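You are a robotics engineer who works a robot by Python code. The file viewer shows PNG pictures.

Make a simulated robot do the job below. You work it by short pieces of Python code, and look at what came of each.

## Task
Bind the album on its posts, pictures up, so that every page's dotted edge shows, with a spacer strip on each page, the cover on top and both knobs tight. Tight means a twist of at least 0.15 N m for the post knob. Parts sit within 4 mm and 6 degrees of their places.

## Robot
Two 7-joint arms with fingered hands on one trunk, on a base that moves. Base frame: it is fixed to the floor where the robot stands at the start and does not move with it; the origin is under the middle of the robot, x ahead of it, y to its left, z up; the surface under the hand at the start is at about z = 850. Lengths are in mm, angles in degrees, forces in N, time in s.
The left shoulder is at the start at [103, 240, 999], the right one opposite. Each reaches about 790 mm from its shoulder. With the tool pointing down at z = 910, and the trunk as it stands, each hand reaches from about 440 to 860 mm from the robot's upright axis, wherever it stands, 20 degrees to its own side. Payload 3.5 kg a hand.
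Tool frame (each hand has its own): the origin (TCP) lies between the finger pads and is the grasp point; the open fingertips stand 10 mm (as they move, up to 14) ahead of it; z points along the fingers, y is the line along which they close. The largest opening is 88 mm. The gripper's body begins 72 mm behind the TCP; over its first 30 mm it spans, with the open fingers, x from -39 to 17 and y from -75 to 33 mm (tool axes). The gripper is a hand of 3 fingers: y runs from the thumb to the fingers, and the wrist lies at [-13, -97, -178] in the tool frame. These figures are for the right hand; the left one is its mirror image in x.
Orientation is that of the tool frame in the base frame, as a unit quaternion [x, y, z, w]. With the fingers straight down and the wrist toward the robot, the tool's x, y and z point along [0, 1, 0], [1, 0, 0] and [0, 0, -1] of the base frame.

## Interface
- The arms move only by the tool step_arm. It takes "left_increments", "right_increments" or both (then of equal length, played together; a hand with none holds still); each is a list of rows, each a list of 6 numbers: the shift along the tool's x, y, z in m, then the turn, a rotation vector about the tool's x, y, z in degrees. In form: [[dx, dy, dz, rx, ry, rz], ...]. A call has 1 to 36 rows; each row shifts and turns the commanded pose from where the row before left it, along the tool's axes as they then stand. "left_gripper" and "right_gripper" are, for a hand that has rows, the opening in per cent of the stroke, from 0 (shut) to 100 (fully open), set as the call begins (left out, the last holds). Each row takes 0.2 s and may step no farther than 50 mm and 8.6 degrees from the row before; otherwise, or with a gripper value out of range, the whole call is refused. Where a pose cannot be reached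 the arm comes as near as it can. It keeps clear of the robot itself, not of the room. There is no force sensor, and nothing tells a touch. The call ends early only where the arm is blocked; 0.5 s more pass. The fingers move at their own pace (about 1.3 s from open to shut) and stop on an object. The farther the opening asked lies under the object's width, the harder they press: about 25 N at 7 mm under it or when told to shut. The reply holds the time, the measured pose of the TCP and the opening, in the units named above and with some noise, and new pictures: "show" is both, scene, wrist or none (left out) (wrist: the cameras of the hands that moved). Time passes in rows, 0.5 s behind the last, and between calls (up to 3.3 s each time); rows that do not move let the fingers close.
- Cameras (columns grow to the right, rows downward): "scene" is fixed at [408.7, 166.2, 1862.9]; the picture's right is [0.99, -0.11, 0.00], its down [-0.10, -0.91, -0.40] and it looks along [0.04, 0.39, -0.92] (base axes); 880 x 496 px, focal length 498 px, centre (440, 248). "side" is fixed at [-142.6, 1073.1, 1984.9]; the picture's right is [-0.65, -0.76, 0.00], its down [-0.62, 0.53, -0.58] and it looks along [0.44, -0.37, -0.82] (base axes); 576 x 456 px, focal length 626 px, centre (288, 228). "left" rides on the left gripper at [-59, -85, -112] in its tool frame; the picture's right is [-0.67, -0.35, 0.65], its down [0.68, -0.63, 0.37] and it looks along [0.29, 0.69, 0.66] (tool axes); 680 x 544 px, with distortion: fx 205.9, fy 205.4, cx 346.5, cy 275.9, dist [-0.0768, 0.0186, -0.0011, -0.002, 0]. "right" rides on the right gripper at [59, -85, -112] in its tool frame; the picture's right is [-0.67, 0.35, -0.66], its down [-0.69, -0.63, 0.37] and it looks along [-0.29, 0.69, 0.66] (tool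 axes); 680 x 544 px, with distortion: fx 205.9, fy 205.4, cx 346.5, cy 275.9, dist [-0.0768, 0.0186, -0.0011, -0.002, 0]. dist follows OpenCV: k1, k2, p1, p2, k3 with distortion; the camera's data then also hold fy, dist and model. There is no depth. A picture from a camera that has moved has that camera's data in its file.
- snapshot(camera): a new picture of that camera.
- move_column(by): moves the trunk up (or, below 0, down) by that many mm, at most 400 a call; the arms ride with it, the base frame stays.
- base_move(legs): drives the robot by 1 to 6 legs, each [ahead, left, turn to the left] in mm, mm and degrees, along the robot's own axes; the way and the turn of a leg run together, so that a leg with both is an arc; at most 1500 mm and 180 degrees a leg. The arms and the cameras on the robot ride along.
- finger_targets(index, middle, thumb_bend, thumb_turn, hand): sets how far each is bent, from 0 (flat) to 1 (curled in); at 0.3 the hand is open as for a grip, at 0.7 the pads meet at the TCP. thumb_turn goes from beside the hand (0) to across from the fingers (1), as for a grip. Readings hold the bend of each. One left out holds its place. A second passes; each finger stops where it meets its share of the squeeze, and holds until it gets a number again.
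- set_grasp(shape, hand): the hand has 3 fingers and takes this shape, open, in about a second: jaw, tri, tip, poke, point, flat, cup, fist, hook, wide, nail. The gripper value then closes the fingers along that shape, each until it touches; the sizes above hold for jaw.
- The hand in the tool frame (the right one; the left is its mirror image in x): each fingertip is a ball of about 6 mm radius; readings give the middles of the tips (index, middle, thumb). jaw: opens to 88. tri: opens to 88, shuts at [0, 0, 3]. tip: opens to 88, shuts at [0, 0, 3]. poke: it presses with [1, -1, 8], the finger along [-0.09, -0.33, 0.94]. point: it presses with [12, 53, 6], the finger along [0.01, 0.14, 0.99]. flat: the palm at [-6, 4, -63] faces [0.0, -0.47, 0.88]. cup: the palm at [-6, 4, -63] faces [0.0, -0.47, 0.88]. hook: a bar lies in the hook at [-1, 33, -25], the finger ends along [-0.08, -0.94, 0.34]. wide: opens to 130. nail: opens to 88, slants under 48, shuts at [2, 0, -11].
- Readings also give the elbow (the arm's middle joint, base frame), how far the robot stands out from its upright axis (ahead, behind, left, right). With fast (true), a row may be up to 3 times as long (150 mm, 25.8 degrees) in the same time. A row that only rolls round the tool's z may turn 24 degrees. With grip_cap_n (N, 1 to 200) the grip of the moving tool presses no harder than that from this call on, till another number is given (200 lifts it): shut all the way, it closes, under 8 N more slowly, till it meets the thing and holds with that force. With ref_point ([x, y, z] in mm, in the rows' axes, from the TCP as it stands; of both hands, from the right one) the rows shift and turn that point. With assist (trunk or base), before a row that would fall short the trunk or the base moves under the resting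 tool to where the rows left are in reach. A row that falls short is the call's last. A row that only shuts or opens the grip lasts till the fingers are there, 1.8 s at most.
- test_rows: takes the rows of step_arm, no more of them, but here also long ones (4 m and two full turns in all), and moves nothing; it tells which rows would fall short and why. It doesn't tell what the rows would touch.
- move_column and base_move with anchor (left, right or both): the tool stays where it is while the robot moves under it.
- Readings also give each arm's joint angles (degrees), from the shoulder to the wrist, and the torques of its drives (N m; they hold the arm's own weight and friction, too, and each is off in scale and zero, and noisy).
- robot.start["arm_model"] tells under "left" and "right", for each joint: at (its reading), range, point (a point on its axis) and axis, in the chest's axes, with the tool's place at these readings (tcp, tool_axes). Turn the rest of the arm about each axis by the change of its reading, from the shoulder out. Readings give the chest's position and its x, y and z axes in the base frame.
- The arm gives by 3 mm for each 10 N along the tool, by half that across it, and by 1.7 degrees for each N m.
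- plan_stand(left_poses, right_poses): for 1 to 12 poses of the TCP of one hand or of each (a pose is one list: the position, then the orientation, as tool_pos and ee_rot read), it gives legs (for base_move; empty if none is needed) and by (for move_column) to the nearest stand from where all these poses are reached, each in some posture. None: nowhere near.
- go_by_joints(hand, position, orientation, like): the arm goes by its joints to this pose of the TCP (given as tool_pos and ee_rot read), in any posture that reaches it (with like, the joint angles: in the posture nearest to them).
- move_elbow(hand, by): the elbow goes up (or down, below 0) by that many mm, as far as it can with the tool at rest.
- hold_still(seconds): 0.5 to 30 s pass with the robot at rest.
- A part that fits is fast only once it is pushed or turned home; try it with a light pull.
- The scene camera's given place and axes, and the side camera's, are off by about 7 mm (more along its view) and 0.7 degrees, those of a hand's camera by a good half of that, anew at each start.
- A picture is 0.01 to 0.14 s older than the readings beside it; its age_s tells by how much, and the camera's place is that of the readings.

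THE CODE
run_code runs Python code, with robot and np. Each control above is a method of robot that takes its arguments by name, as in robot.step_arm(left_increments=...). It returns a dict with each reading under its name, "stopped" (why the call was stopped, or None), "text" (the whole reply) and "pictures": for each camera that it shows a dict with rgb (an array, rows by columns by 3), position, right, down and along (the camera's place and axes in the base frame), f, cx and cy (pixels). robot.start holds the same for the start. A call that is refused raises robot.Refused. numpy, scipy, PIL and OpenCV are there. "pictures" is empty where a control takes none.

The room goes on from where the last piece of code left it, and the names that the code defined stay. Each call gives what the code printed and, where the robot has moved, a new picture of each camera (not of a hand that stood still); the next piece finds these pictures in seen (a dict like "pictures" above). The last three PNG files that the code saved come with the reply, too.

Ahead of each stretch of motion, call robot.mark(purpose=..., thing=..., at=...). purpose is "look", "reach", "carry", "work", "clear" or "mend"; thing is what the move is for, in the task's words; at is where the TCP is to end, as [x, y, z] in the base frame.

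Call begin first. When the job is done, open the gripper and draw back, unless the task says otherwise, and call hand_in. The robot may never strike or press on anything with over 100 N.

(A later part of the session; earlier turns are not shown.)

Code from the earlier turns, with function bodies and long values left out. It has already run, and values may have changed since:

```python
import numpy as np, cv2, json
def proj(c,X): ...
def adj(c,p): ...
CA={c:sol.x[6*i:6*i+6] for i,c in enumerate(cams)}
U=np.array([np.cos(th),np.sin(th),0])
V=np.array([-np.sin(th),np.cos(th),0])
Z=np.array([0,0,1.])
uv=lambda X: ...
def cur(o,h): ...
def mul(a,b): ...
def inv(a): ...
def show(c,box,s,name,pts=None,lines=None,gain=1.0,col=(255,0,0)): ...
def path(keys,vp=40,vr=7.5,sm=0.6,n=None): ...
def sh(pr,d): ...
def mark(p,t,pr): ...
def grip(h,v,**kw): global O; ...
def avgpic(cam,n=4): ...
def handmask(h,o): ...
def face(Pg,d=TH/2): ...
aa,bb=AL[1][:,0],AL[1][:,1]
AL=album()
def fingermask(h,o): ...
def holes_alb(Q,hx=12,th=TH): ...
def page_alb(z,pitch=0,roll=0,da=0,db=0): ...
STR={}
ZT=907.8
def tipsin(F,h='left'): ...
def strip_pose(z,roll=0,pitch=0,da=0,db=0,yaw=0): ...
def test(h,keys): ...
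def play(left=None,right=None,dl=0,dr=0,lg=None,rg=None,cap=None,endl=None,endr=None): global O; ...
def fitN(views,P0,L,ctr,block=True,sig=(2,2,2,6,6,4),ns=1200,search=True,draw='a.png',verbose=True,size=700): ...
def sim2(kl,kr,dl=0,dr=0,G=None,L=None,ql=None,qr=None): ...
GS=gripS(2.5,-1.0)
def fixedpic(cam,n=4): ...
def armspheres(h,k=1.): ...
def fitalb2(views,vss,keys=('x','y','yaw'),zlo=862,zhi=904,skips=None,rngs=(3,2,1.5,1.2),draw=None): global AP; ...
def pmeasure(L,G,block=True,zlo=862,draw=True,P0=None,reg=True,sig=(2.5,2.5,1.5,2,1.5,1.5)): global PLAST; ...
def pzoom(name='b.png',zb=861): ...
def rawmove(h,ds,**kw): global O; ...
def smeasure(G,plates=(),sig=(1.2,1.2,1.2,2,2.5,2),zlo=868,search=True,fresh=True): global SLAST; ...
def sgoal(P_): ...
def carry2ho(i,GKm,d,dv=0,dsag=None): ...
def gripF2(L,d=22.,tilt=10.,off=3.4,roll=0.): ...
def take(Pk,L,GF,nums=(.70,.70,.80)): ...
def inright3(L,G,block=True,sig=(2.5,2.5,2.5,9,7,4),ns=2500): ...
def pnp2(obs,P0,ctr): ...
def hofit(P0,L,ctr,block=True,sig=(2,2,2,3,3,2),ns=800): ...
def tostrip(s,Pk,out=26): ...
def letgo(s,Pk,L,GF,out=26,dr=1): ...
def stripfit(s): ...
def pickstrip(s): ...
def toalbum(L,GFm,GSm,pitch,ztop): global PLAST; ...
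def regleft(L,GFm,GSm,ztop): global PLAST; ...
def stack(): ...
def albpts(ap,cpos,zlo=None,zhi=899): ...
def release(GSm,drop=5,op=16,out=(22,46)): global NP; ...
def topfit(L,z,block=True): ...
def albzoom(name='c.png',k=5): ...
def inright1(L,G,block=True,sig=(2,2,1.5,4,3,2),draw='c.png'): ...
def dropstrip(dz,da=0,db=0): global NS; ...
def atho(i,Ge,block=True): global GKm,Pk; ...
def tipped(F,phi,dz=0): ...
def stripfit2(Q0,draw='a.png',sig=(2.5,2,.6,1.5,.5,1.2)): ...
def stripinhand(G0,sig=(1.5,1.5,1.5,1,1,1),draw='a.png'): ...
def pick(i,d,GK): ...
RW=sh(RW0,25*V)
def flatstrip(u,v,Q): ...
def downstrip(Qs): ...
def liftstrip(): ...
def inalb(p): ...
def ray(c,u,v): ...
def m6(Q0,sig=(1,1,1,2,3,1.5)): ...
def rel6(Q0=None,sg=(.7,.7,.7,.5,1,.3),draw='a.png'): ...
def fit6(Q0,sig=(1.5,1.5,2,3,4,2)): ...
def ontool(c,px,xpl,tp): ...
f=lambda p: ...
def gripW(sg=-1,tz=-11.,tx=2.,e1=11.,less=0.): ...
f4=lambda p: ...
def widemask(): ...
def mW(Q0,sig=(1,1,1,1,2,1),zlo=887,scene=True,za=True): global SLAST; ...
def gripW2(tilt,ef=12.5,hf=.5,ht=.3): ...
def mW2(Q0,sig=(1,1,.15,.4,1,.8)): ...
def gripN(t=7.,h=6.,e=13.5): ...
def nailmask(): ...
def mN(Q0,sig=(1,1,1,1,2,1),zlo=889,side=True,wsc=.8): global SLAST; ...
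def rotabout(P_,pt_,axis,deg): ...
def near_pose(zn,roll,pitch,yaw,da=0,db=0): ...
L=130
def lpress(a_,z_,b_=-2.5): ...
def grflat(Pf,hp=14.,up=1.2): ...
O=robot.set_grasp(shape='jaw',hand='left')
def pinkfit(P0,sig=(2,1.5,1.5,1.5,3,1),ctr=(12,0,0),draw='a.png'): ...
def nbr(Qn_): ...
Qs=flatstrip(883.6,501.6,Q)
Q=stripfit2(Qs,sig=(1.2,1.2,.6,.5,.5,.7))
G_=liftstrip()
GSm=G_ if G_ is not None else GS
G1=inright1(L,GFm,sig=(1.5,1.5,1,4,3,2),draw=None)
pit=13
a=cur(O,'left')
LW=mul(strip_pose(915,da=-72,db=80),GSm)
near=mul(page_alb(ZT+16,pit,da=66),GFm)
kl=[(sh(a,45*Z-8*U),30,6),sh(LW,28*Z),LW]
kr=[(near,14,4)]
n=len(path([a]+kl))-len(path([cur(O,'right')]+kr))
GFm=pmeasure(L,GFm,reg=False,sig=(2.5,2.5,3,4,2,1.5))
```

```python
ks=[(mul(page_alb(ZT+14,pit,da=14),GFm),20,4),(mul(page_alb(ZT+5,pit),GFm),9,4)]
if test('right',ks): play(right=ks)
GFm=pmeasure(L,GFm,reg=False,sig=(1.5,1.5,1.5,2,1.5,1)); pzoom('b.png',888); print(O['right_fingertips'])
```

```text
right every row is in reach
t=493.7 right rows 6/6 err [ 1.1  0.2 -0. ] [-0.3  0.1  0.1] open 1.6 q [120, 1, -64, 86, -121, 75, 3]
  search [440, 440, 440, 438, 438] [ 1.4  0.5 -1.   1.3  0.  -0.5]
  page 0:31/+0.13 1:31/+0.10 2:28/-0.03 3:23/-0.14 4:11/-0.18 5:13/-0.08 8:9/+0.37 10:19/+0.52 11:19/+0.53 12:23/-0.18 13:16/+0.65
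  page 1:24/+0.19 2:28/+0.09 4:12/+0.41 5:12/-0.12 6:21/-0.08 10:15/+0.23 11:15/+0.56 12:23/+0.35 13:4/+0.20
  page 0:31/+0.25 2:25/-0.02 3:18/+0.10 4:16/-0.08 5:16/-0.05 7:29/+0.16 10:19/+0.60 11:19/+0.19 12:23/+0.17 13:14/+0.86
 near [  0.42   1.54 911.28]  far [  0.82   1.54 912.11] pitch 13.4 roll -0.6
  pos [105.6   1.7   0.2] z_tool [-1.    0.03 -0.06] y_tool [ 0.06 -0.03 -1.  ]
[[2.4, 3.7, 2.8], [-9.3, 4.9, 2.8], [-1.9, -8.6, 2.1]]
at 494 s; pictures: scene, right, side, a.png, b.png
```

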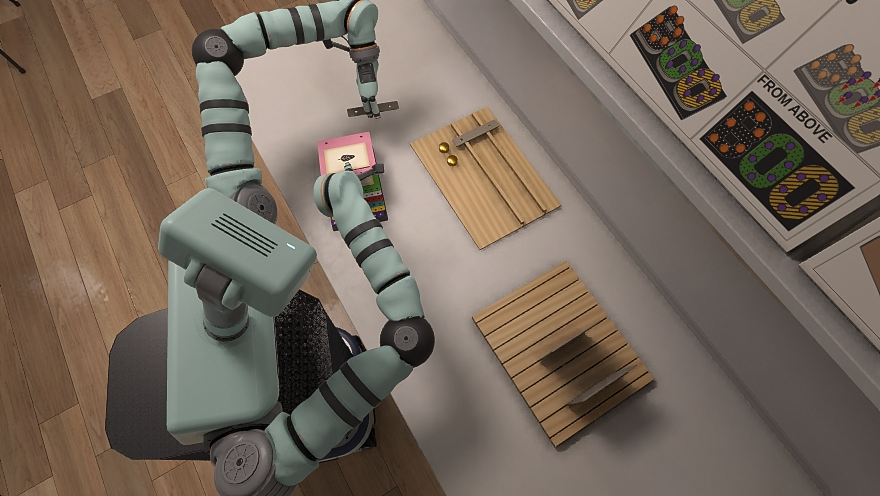

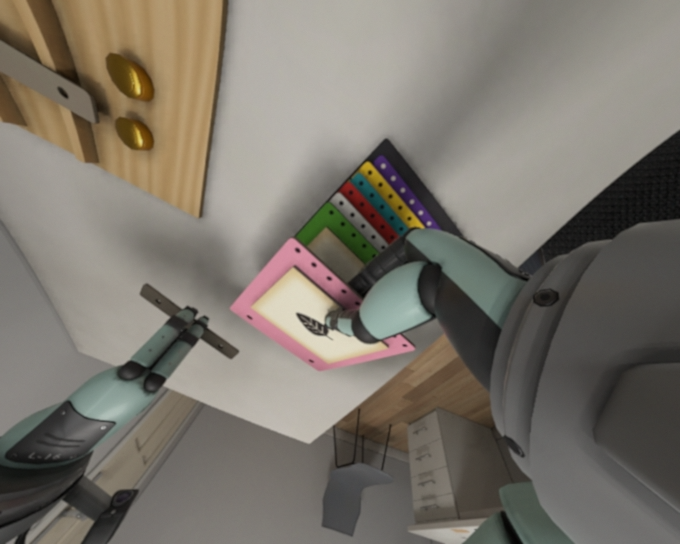

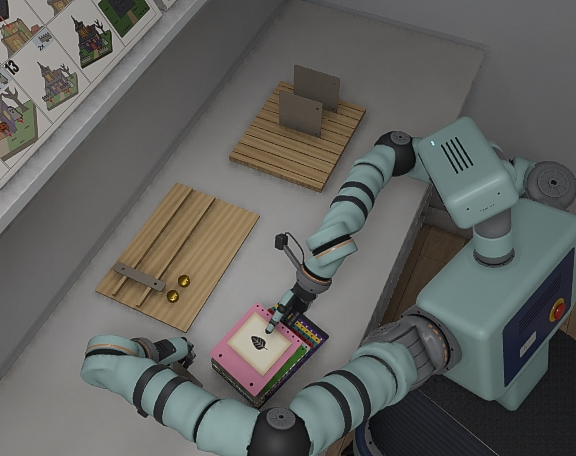

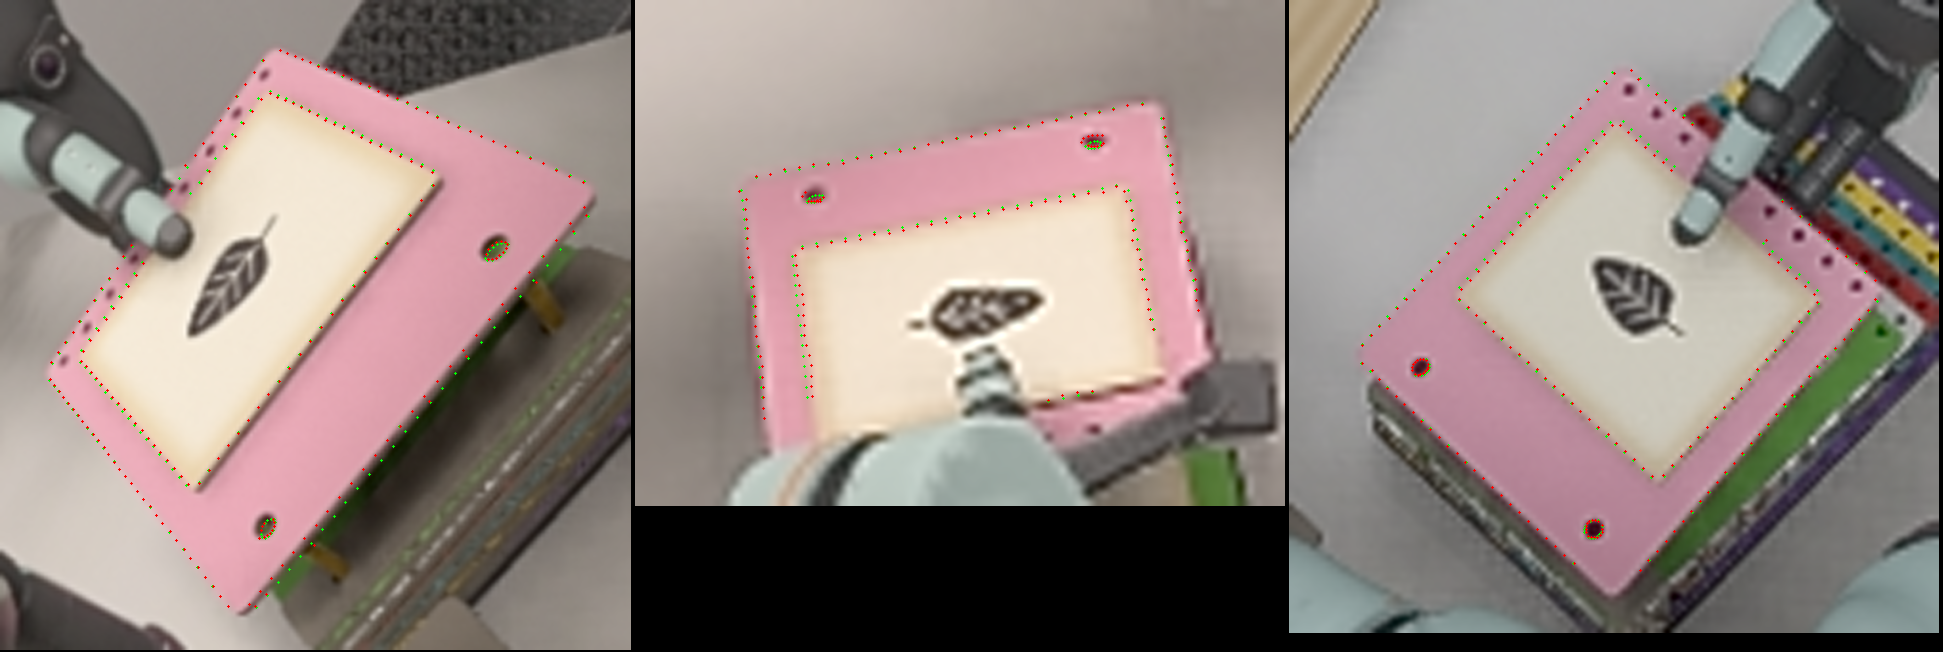

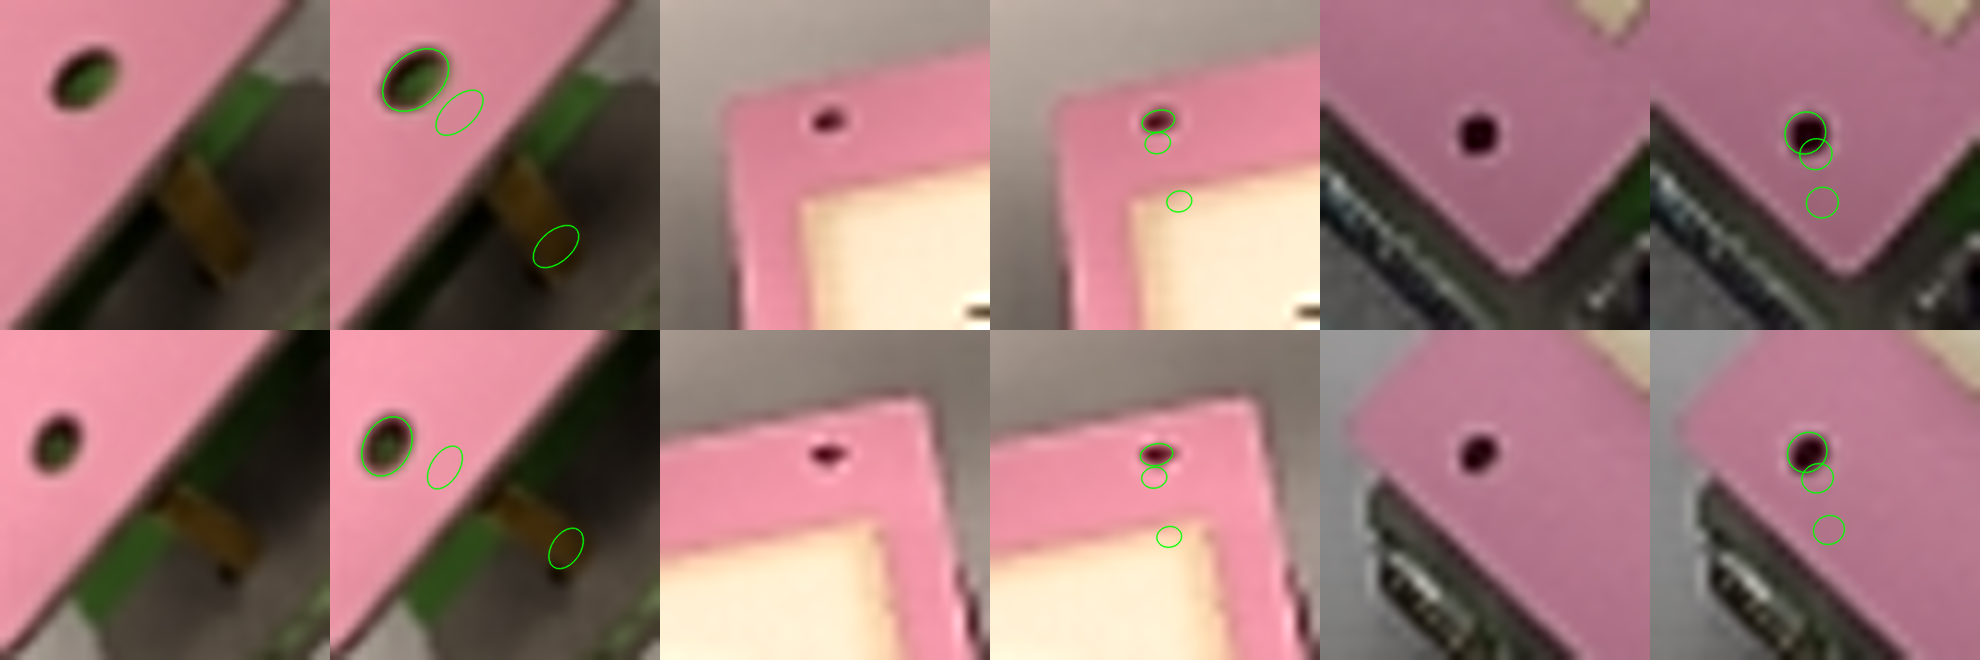

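```python
rawmove('right',[-1.4*bb-.25*aa-1.6*Z]); GFm=pmeasure(L,GFm,reg=False,sig=(1,1,1,1.5,1,.7),draw=False); pzoom('b.png',888); print(O['right_joint angles'])
test('right',[sh(cur(O,'right'),-14*Z),sh(cur(O,'right'),-14*Z+50*aa)])
```

```text
t=494.3 None moved [-0.3 -2.  -2.8]
  search [447, 446, 446, 446, 446] [ 0.4 -0.2  1.3 -0.1 -0.   0.3]
  page 0:31/+0.13 1:31/+0.06 2:28/-0.07 3:22/-0.14 4:13/-0.15 5:12/-0.18 8:8/+0.39 10:19/+0.48 11:19/+0.44 12:23/-0.19 13:18/+0.59
  page 1:24/+0.13 2:28/+0.02 4:12/-0.32 5:12/-0.29 6:22/-0.18 10:15/+0.23 11:15/+0.52 12:23/+0.33 13:4/+0.36
  page 0:31/+0.18 2:24/-0.07 3:21/+0.08 4:16/+0.07 5:16/+0.01 7:29/+0.16 10:19/+0.58 11:19/+0.17 12:23/+0.14 13:17/+0.89
 near [  0.17  -0.37 910.09]  far [  0.58  -0.37 910.76] pitch 13.4 roll -0.5
  pos [105.2   1.6  -1.3] z_tool [-1.    0.03 -0.06] y_tool [ 0.06 -0.03 -1.  ]
[119.8, 1.0, -64.6, 86.5, -121.1, 75.1, 3.7]
right every row is in reach
at 494 s; pictures: scene, side, b.png
```

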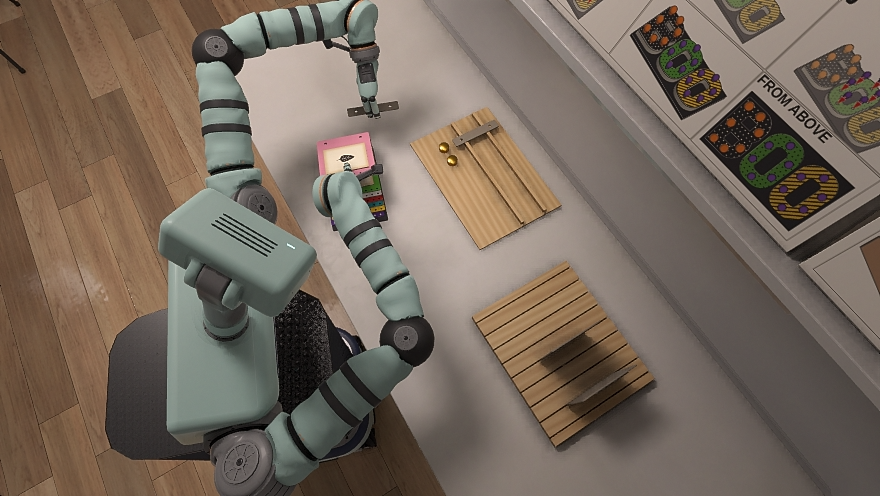

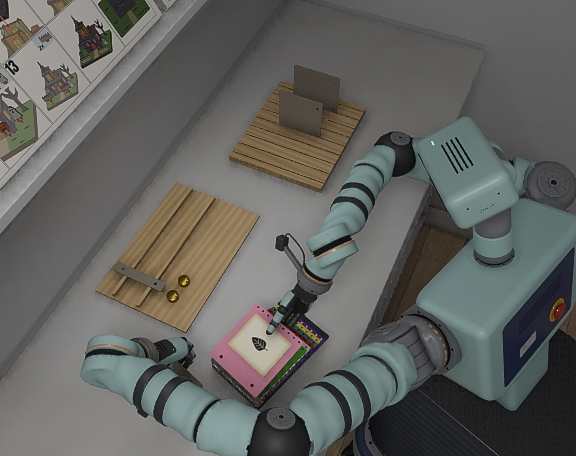

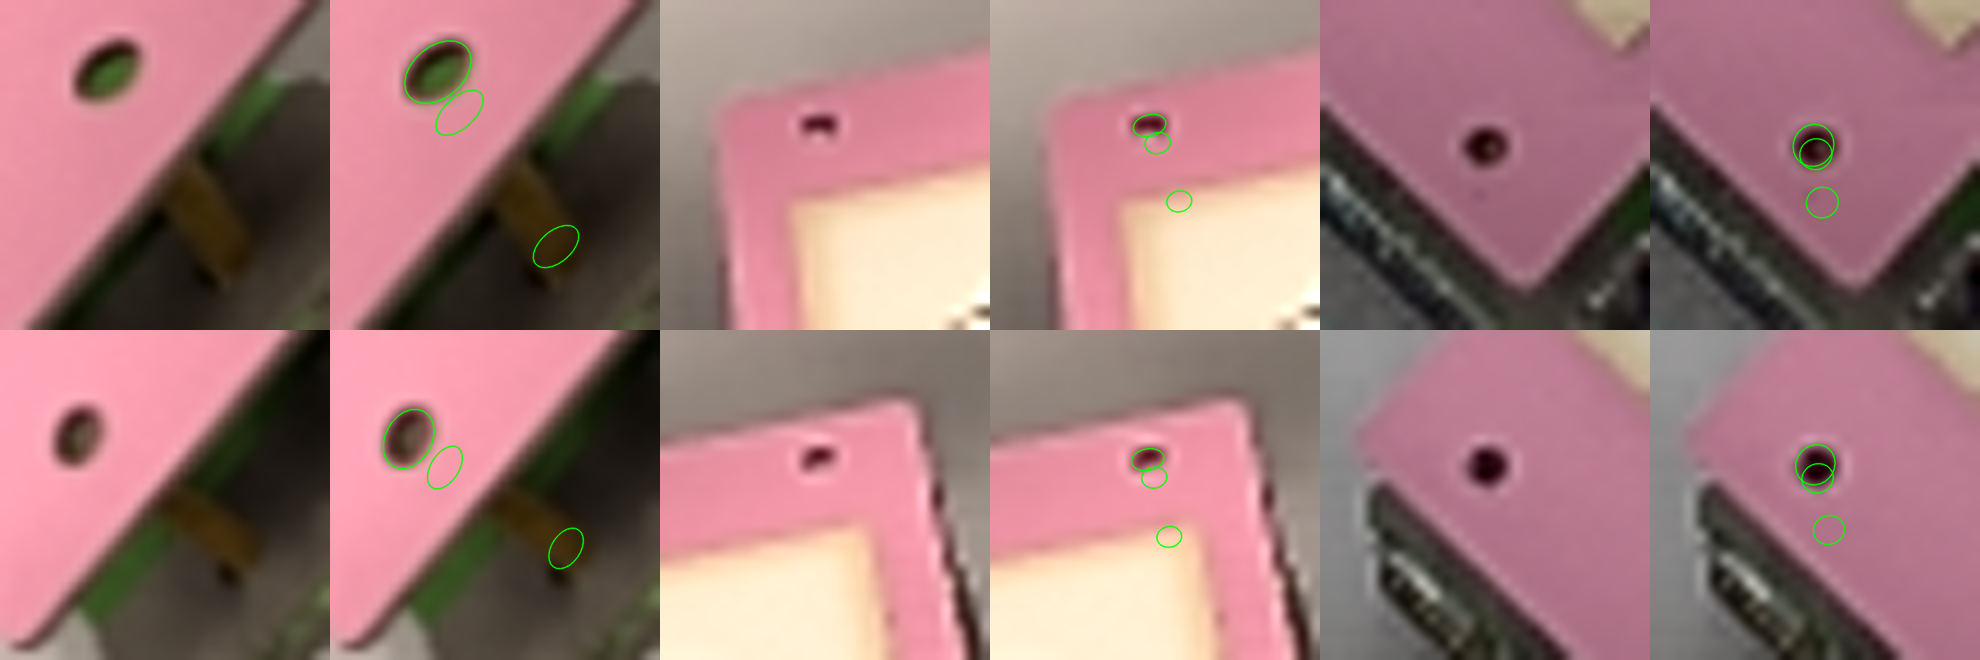

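```python
rawmove('right',[-1.5*Z+.2*bb,-2*Z,-3*Z,-3*Z]); GFm=pmeasure(L,GFm,reg=False,sig=(1,1,1.5,2.5,2,.7),draw=False); pzoom('b.png',888); print(O['right_fingertips'],inalb(cur(O,'right')[0]))
```

```text
t=495.4 None moved [ 0.9  0.5 -8.4]
  search [418, 418, 418, 418, 418] [-0.3 -0.4 -2.  -0.1 -0.5 -0. ]
  page 0:31/+0.12 1:31/+0.05 2:28/+0.11 3:22/-0.08 4:9/-0.05 5:10/-0.08 8:2/+0.33 10:19/+0.52 11:19/+0.42 12:23/+0.02 13:17/+0.58
  page 1:25/+0.04 2:28/+0.03 4:12/-0.24 5:12/-0.36 6:22/-0.21 10:15/+0.27 11:16/+0.49 12:23/+0.27 13:4/+0.21
  page 0:31/+0.24 2:22/-0.03 3:19/+0.27 4:16/+0.02 5:16/+0.15 7:28/+0.13 10:19/+0.59 11:19/+0.20 12:23/+0.20 13:15/+0.84
 near [  1.01  -0.43 900.4 ]  far [  1.36  -0.43 901.15] pitch 13.6 roll -0.5
  pos [105.5   2.1  -0.3] z_tool [-1.    0.03 -0.06] y_tool [ 0.06 -0.03 -1.  ]
[[2.4, 3.7, 2.8], [-9.3, 4.9, 2.8], [-1.9, -8.6, 2.1]] [91.8, 1.1, 923.9]
at 496 s; pictures: scene, right, side, b.png
```

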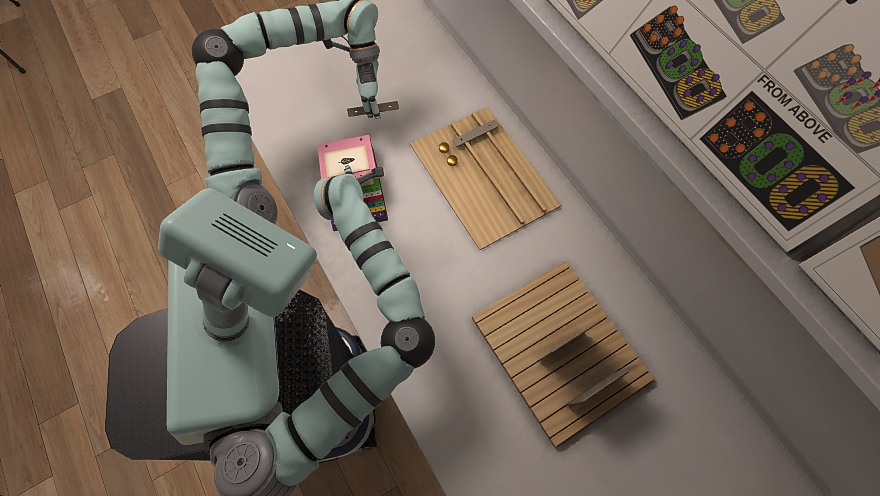

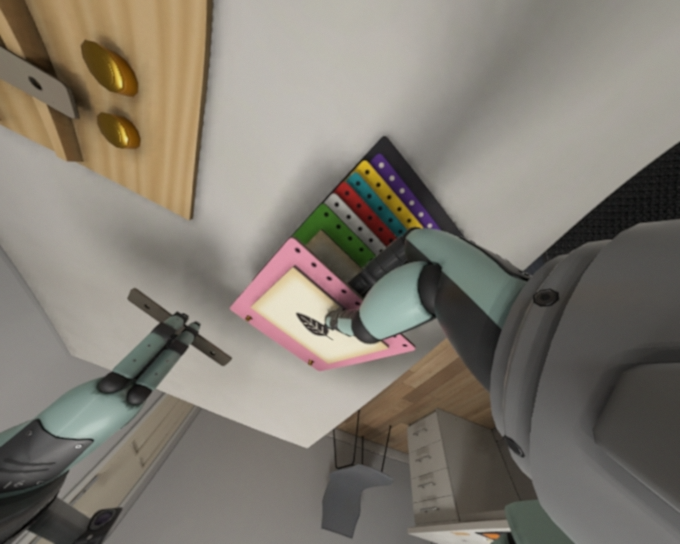

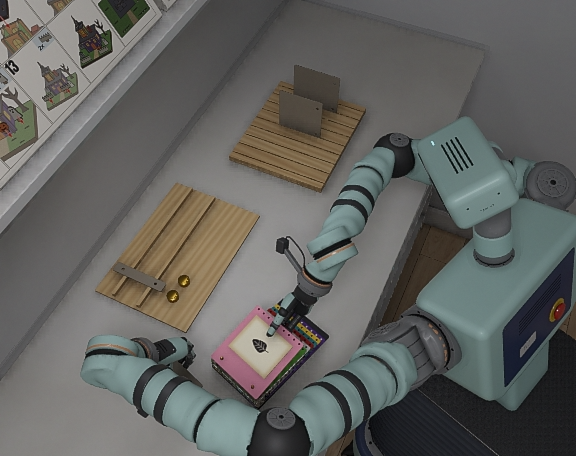

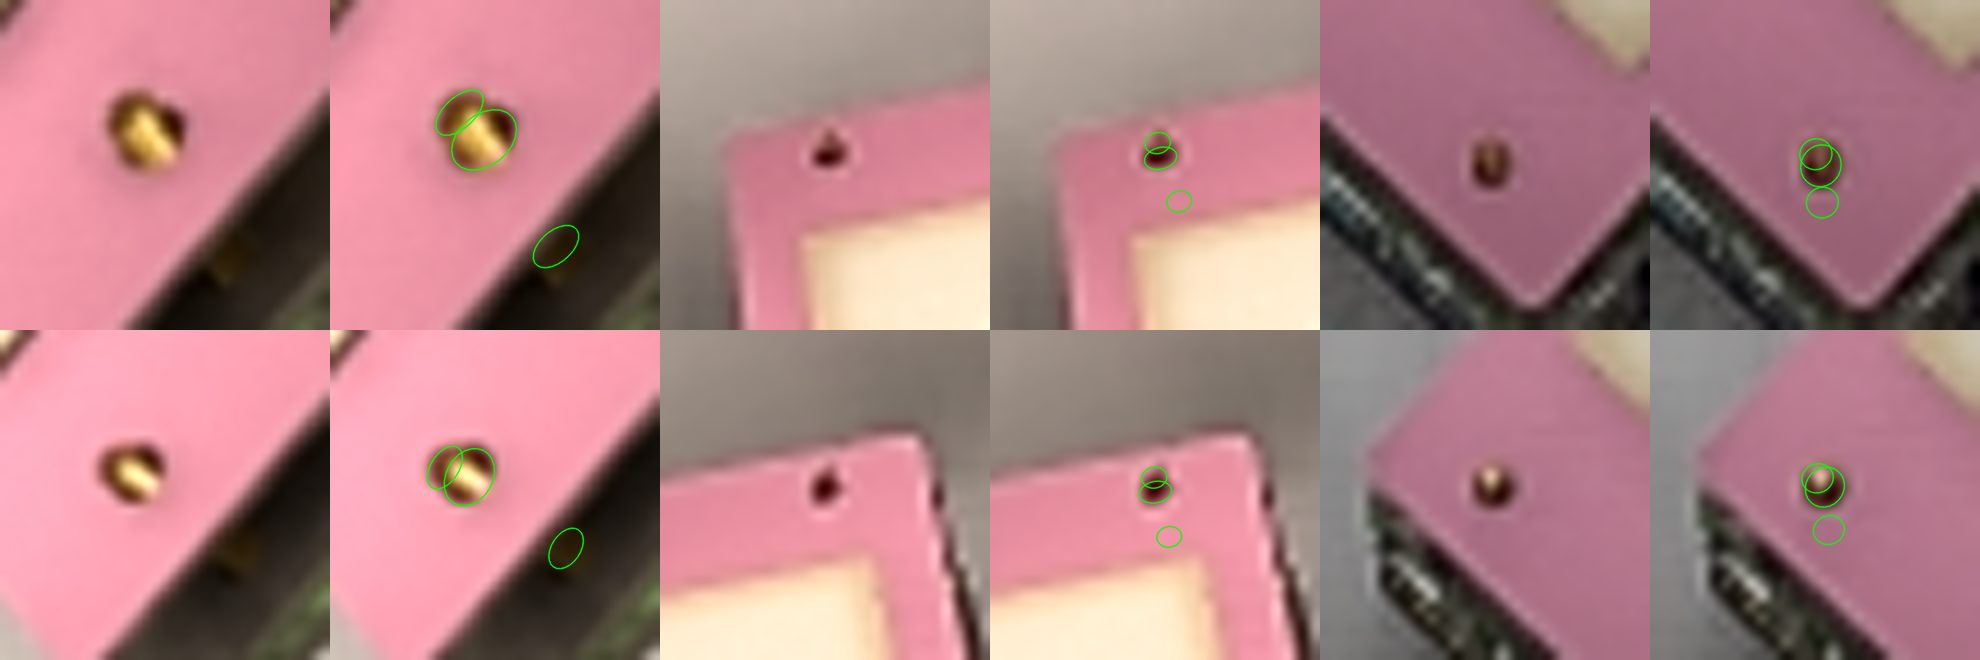

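```python
rawmove('right',[-1.2*Z-.6*aa,-1.2*Z]); mark('clear','page',RW); grip('right',16); print(inalb(cur(O,'right')[0]))
G_=pmeasure(L,GFm,reg=False,sig=(1,1,2,2.5,2.5,.7),draw=True,P0=page_alb(890.6,15)); pzoom('b.png',888)
```

```text
t=496.6 None moved [-1.  -0.9 -1.6]
t=498.0 None [568.99 574.23 922.4 ] open 14.2 [[3.4, 12.9, 1.8], [-10.7, 12.6, 3.0], [-0.5, -13.8, 2.3]] [0.64, 0.63, 0.63, 1.0]
[90.8, 0.2, 922.4]
  search [418, 418, 418, 418, 418] [ 0.5 -0.9 -0.9 -0.3  0.4 -0.4]
  page 0:31/+0.10 1:31/+0.03 2:28/+0.11 3:22/-0.10 4:12/-0.29 5:10/-0.11 8:26/+0.07 10:19/+0.45 11:19/+0.45 12:23/-0.00 13:21/+0.63
  page 1:24/+0.06 2:27/-0.05 4:10/-0.36 5:11/-0.26 6:20/-0.21 10:14/+0.31 11:15/+0.39 12:23/+0.24 13:3/+0.27
  page 0:31/+0.23 2:21/+0.01 3:19/+0.17 4:16/+0.04 5:16/-0.03 7:27/+0.21 10:19/+0.55 11:19/+0.23 12:23/+0.11 13:15/+0.84
 near [  0.52  -0.87 889.01]  far [  1.19  -0.87 888.82] pitch 15.6 roll 0.1
  pos [107.7   1.7   6.6] z_tool [-1.    0.03 -0.02] y_tool [ 0.02 -0.02 -1.  ]
at 498 s; pictures: scene, right, side, a.png, b.png
```

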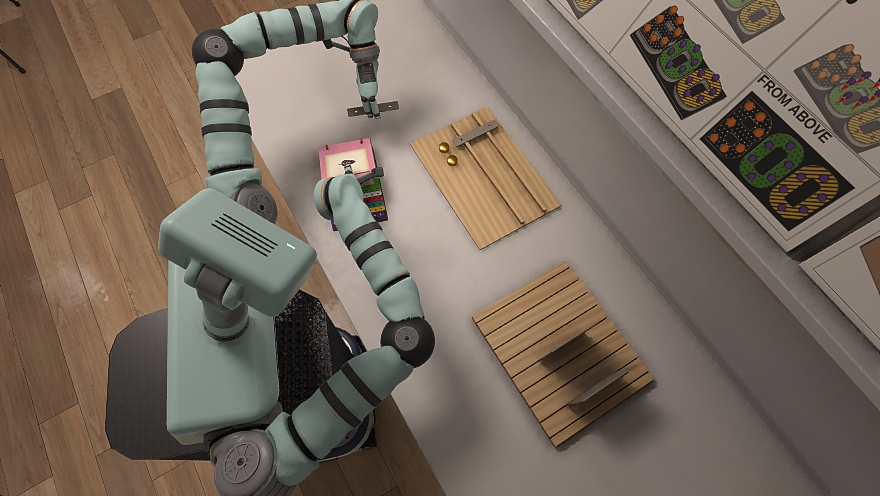

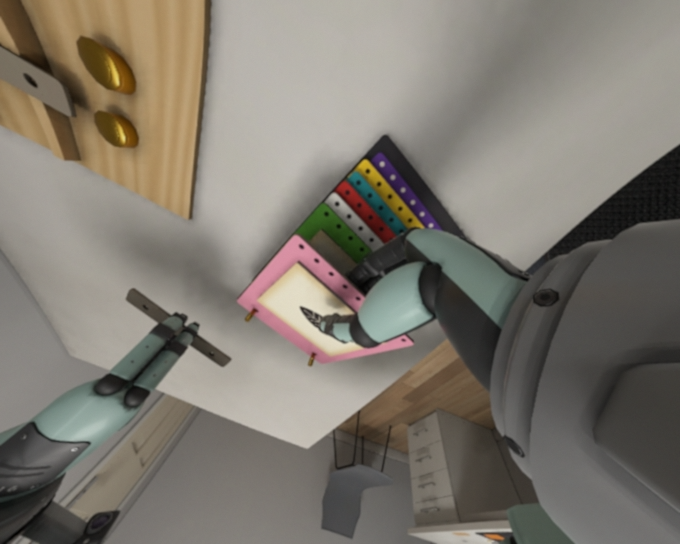

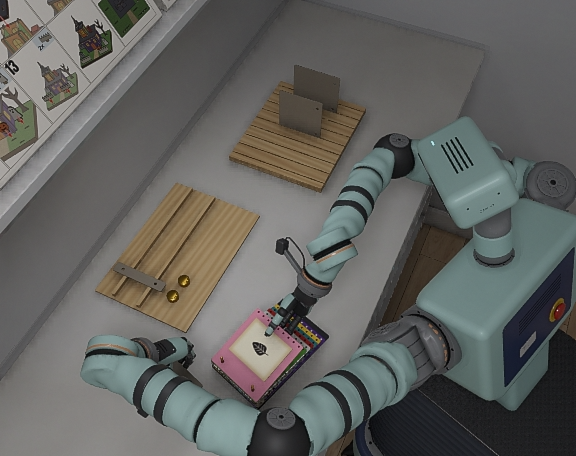

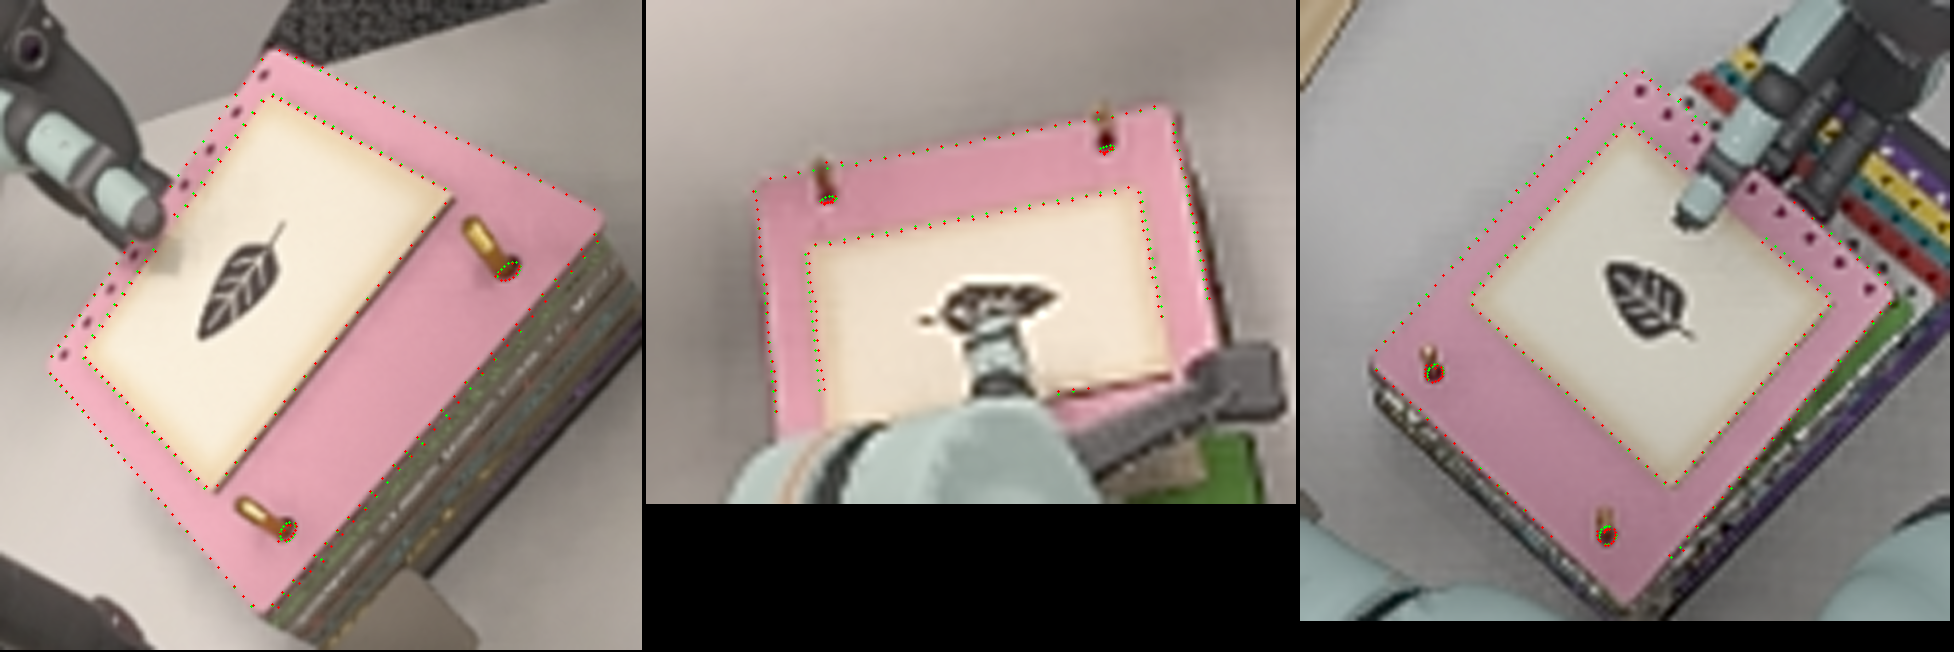

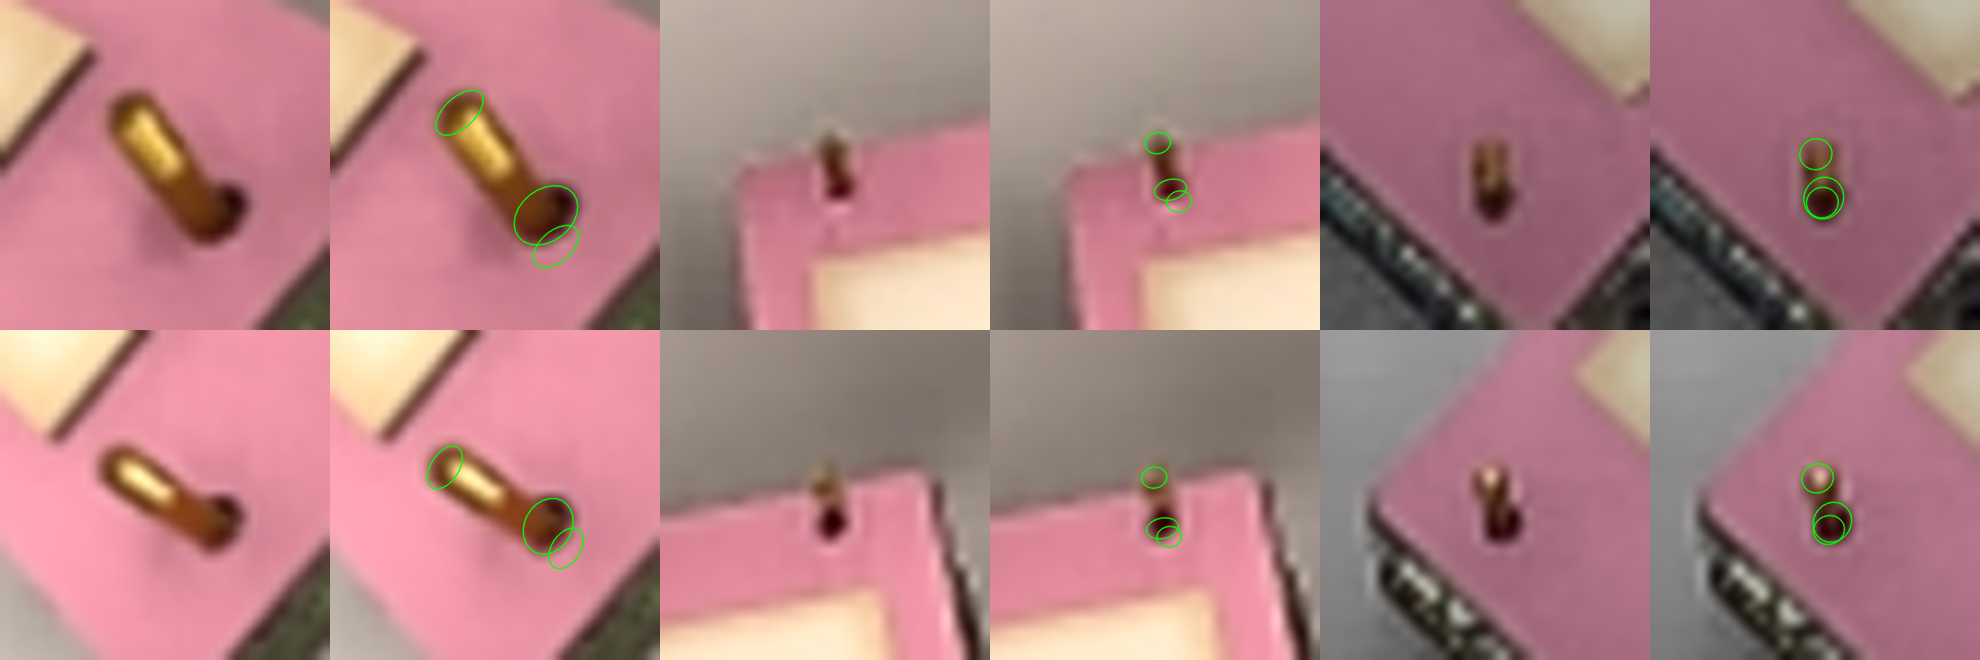

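```python
a=cur(O,'right'); kr=[(sh(a,20*aa-2.5*Z),9,5),(sh(a,42*aa-2.5*Z),9,5),(sh(a,90*aa+40*Z),30,6),RW]
if test('right',kr): play(right=kr)
NP=7; albzoom('c.png',6)
cL=adj(avgpic('left',6),CA['left']); ctr=proj(cL,np.array([AL[0]+890*Z+40*aa]))[0]; x0,y0=np.round(ctr).astype(int)-90
show(cL,(x0,y0,x0+180,y0+180),6,'b.png',gain=1.2)
```

```text
right every row is in reach
t=501.7 right rows 16/16 err [-0.5 -0.9 -1. ] [-0.3  0.4  0.1] open 14.2 q [76, 70, -27, 124, -76, 73, -80]
at 502 s; pictures: scene, right, side, c.png, b.png
```

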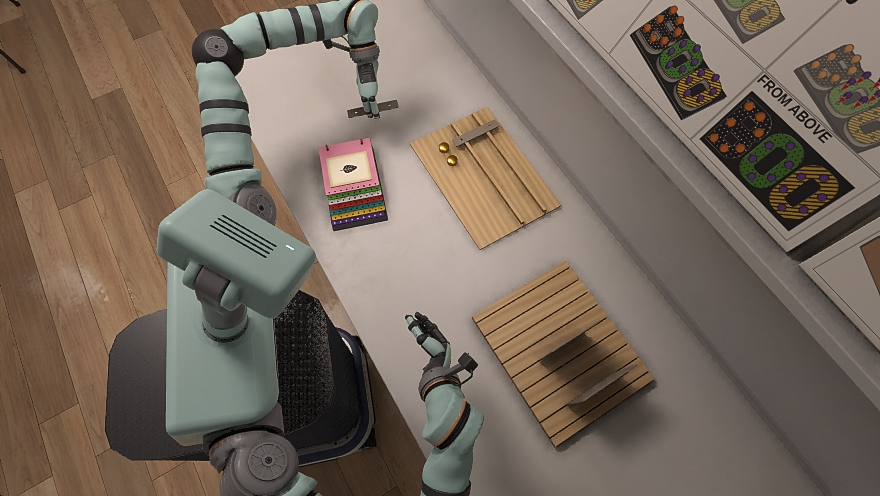

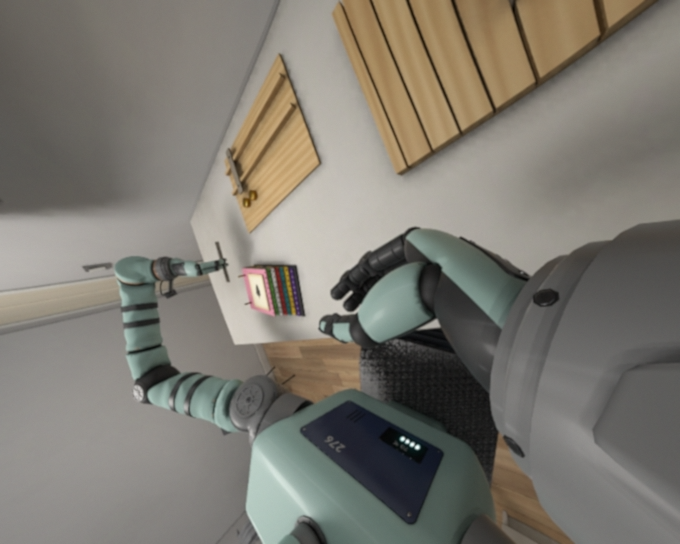

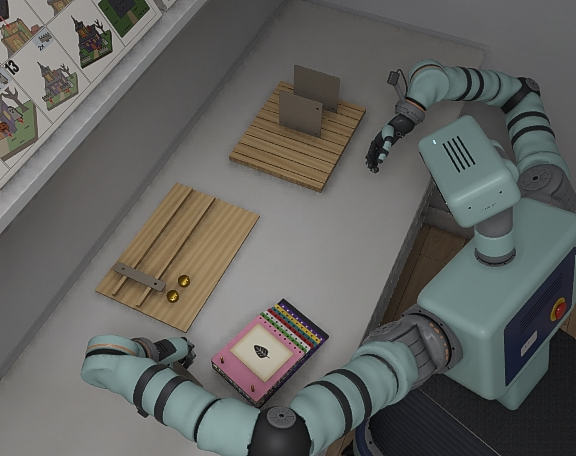

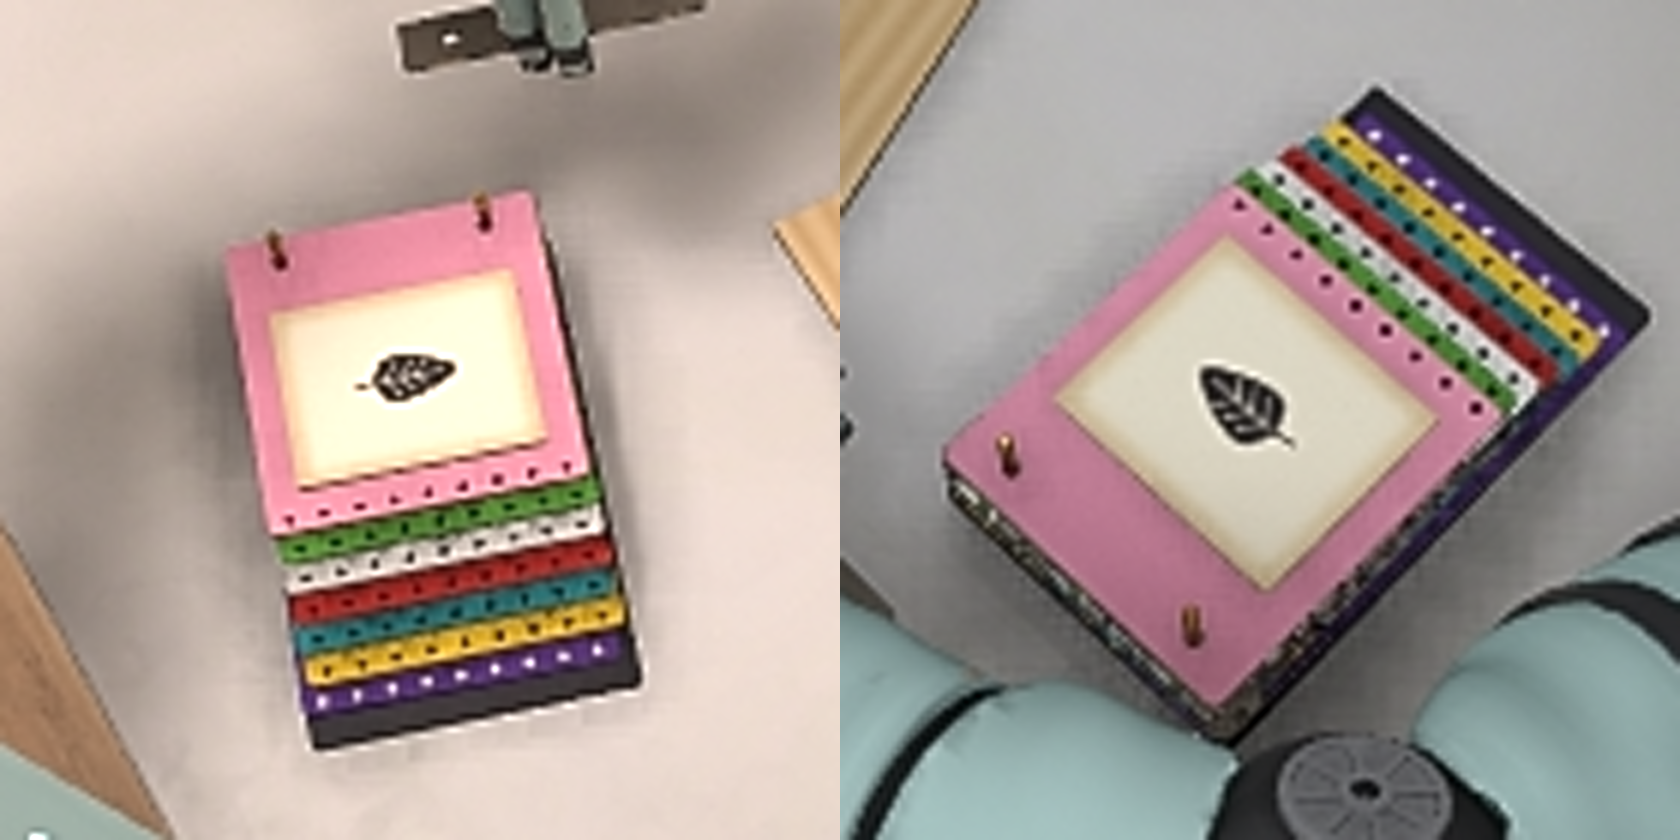

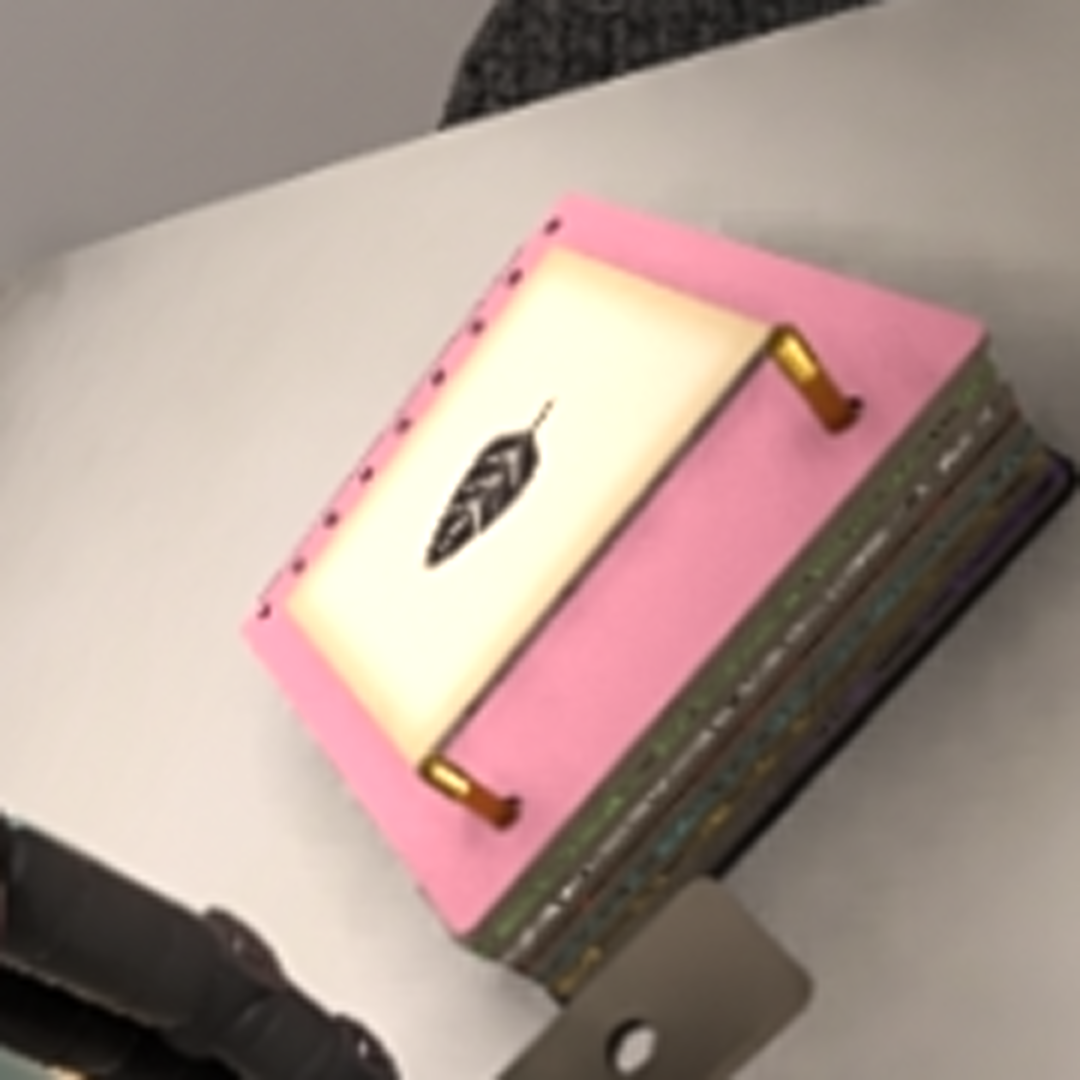

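```python
cL=adj(avgpic('left',6),CA['left']); plS=[(mul(cur(O,'left'),inv(GSm)),0,24,60)]; sL=handmask('left',O)+fingermask('left',O); sF=armspheres('left')+armspheres('right')
vs=[(cL,sL,plS)]+[(fixedpic(k),sF,plS) for k in('scene','side')]
cs_=fitalb2(vs,[(1.2,1.2,.5,.12,.12,.12)]+[(.1,.1,.1,.001,.001,.001)]*2,zlo=892,zhi=906,skips=[(),(4,5,6,7),(4,5,6,7)])
P_=fitN([(c,v[1],1.,plS) for c,v in zip(cs_,vs)],page_alb(886.6),130,(65,0,0),True,sig=(1,1,1.5,.7,.7,.7),ns=400,draw=None,verbose=False); print('pink',holes_alb(face(P_)))
mark('carry','spacer strip',mul(strip_pose(899),GSm))
kl=[(mul(strip_pose(ZT+15,da=-30,db=22),GSm),30,6),(mul(strip_pose(ZT+5.5),GSm),18,5)]
if test('left',kl): play(left=kl)
GSm=smeasure(GSm,zlo=892)
```

```text
alb 0:26/-0.12 4:7/+0.01 5:7/-0.04 6:7/+0.17 7:7/-0.01 8:9/-0.08 9:9/-0.05 cam [-0.73  1.19 -0.02  0.01 -0.09 -0.05]
  alb 1:6/-0.07 2:64/+0.01 3:20/-0.11 cam [-0.01 -0.03 -0.    0.   -0.    0.  ]
  alb 1:53/-0.01 2:1/+0.28 3:20/+0.08 cam [ 0.03 -0.02  0.    0.    0.   -0.  ]
  album shift [-0.13 -0.04] yaw 0.02
pink (array([[  0.17,  -0.8 , 885.87],
       [  0.2 ,  -0.8 , 885.88]]), np.float64(0.7756905120528422), np.float64(-0.00313317143850361))
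left every row is in reach
t=503.2 left rows 6/6 err [ 0.7 -1.  -1. ] [0.3 0.1 0.2] open 17.3 q [60, 141, -61, 115, -43, 89, 43]
  alb 1:64/-0.01 3:17/-0.02 cam [ 0.54  0.01 -0.    0.    0.03  0.01]
  alb 1:6/-0.09 2:64/+0.02 3:20/-0.12 cam [-0.   -0.04 -0.    0.   -0.    0.  ]
  alb 1:40/-0.01 2:1/+0.28 3:20/+0.08 cam [ 0.02 -0.03  0.    0.    0.   -0.  ]
  album shift [-0.01  0.  ] yaw 0.01
  search [179, 179, 178, 177, 177] [-0.5 -0.5  0.1  1.3  2.4  0.3]
  page 0:2/-0.29 1:9/-0.21 2:21/-0.04 3:28/-0.03 5:14/+0.09 7:9/-0.01 8:21/-0.04
  page 1:9/+0.17 2:26/+0.11 4:14/-0.01 5:16/+0.01 6:9/-0.01 9:30/+0.12
 near [ -0.04   0.28 911.5 ]  far [  0.34   0.23 914.09] pitch -1.4 roll -1.9
  pos [11.8 -2.6  0.1] z_tool [ 0.01  0.01 -1.  ] y_tool [ 1.   -0.03  0.01]
at 503 s; pictures: scene, left, side, a.png, b.png
```

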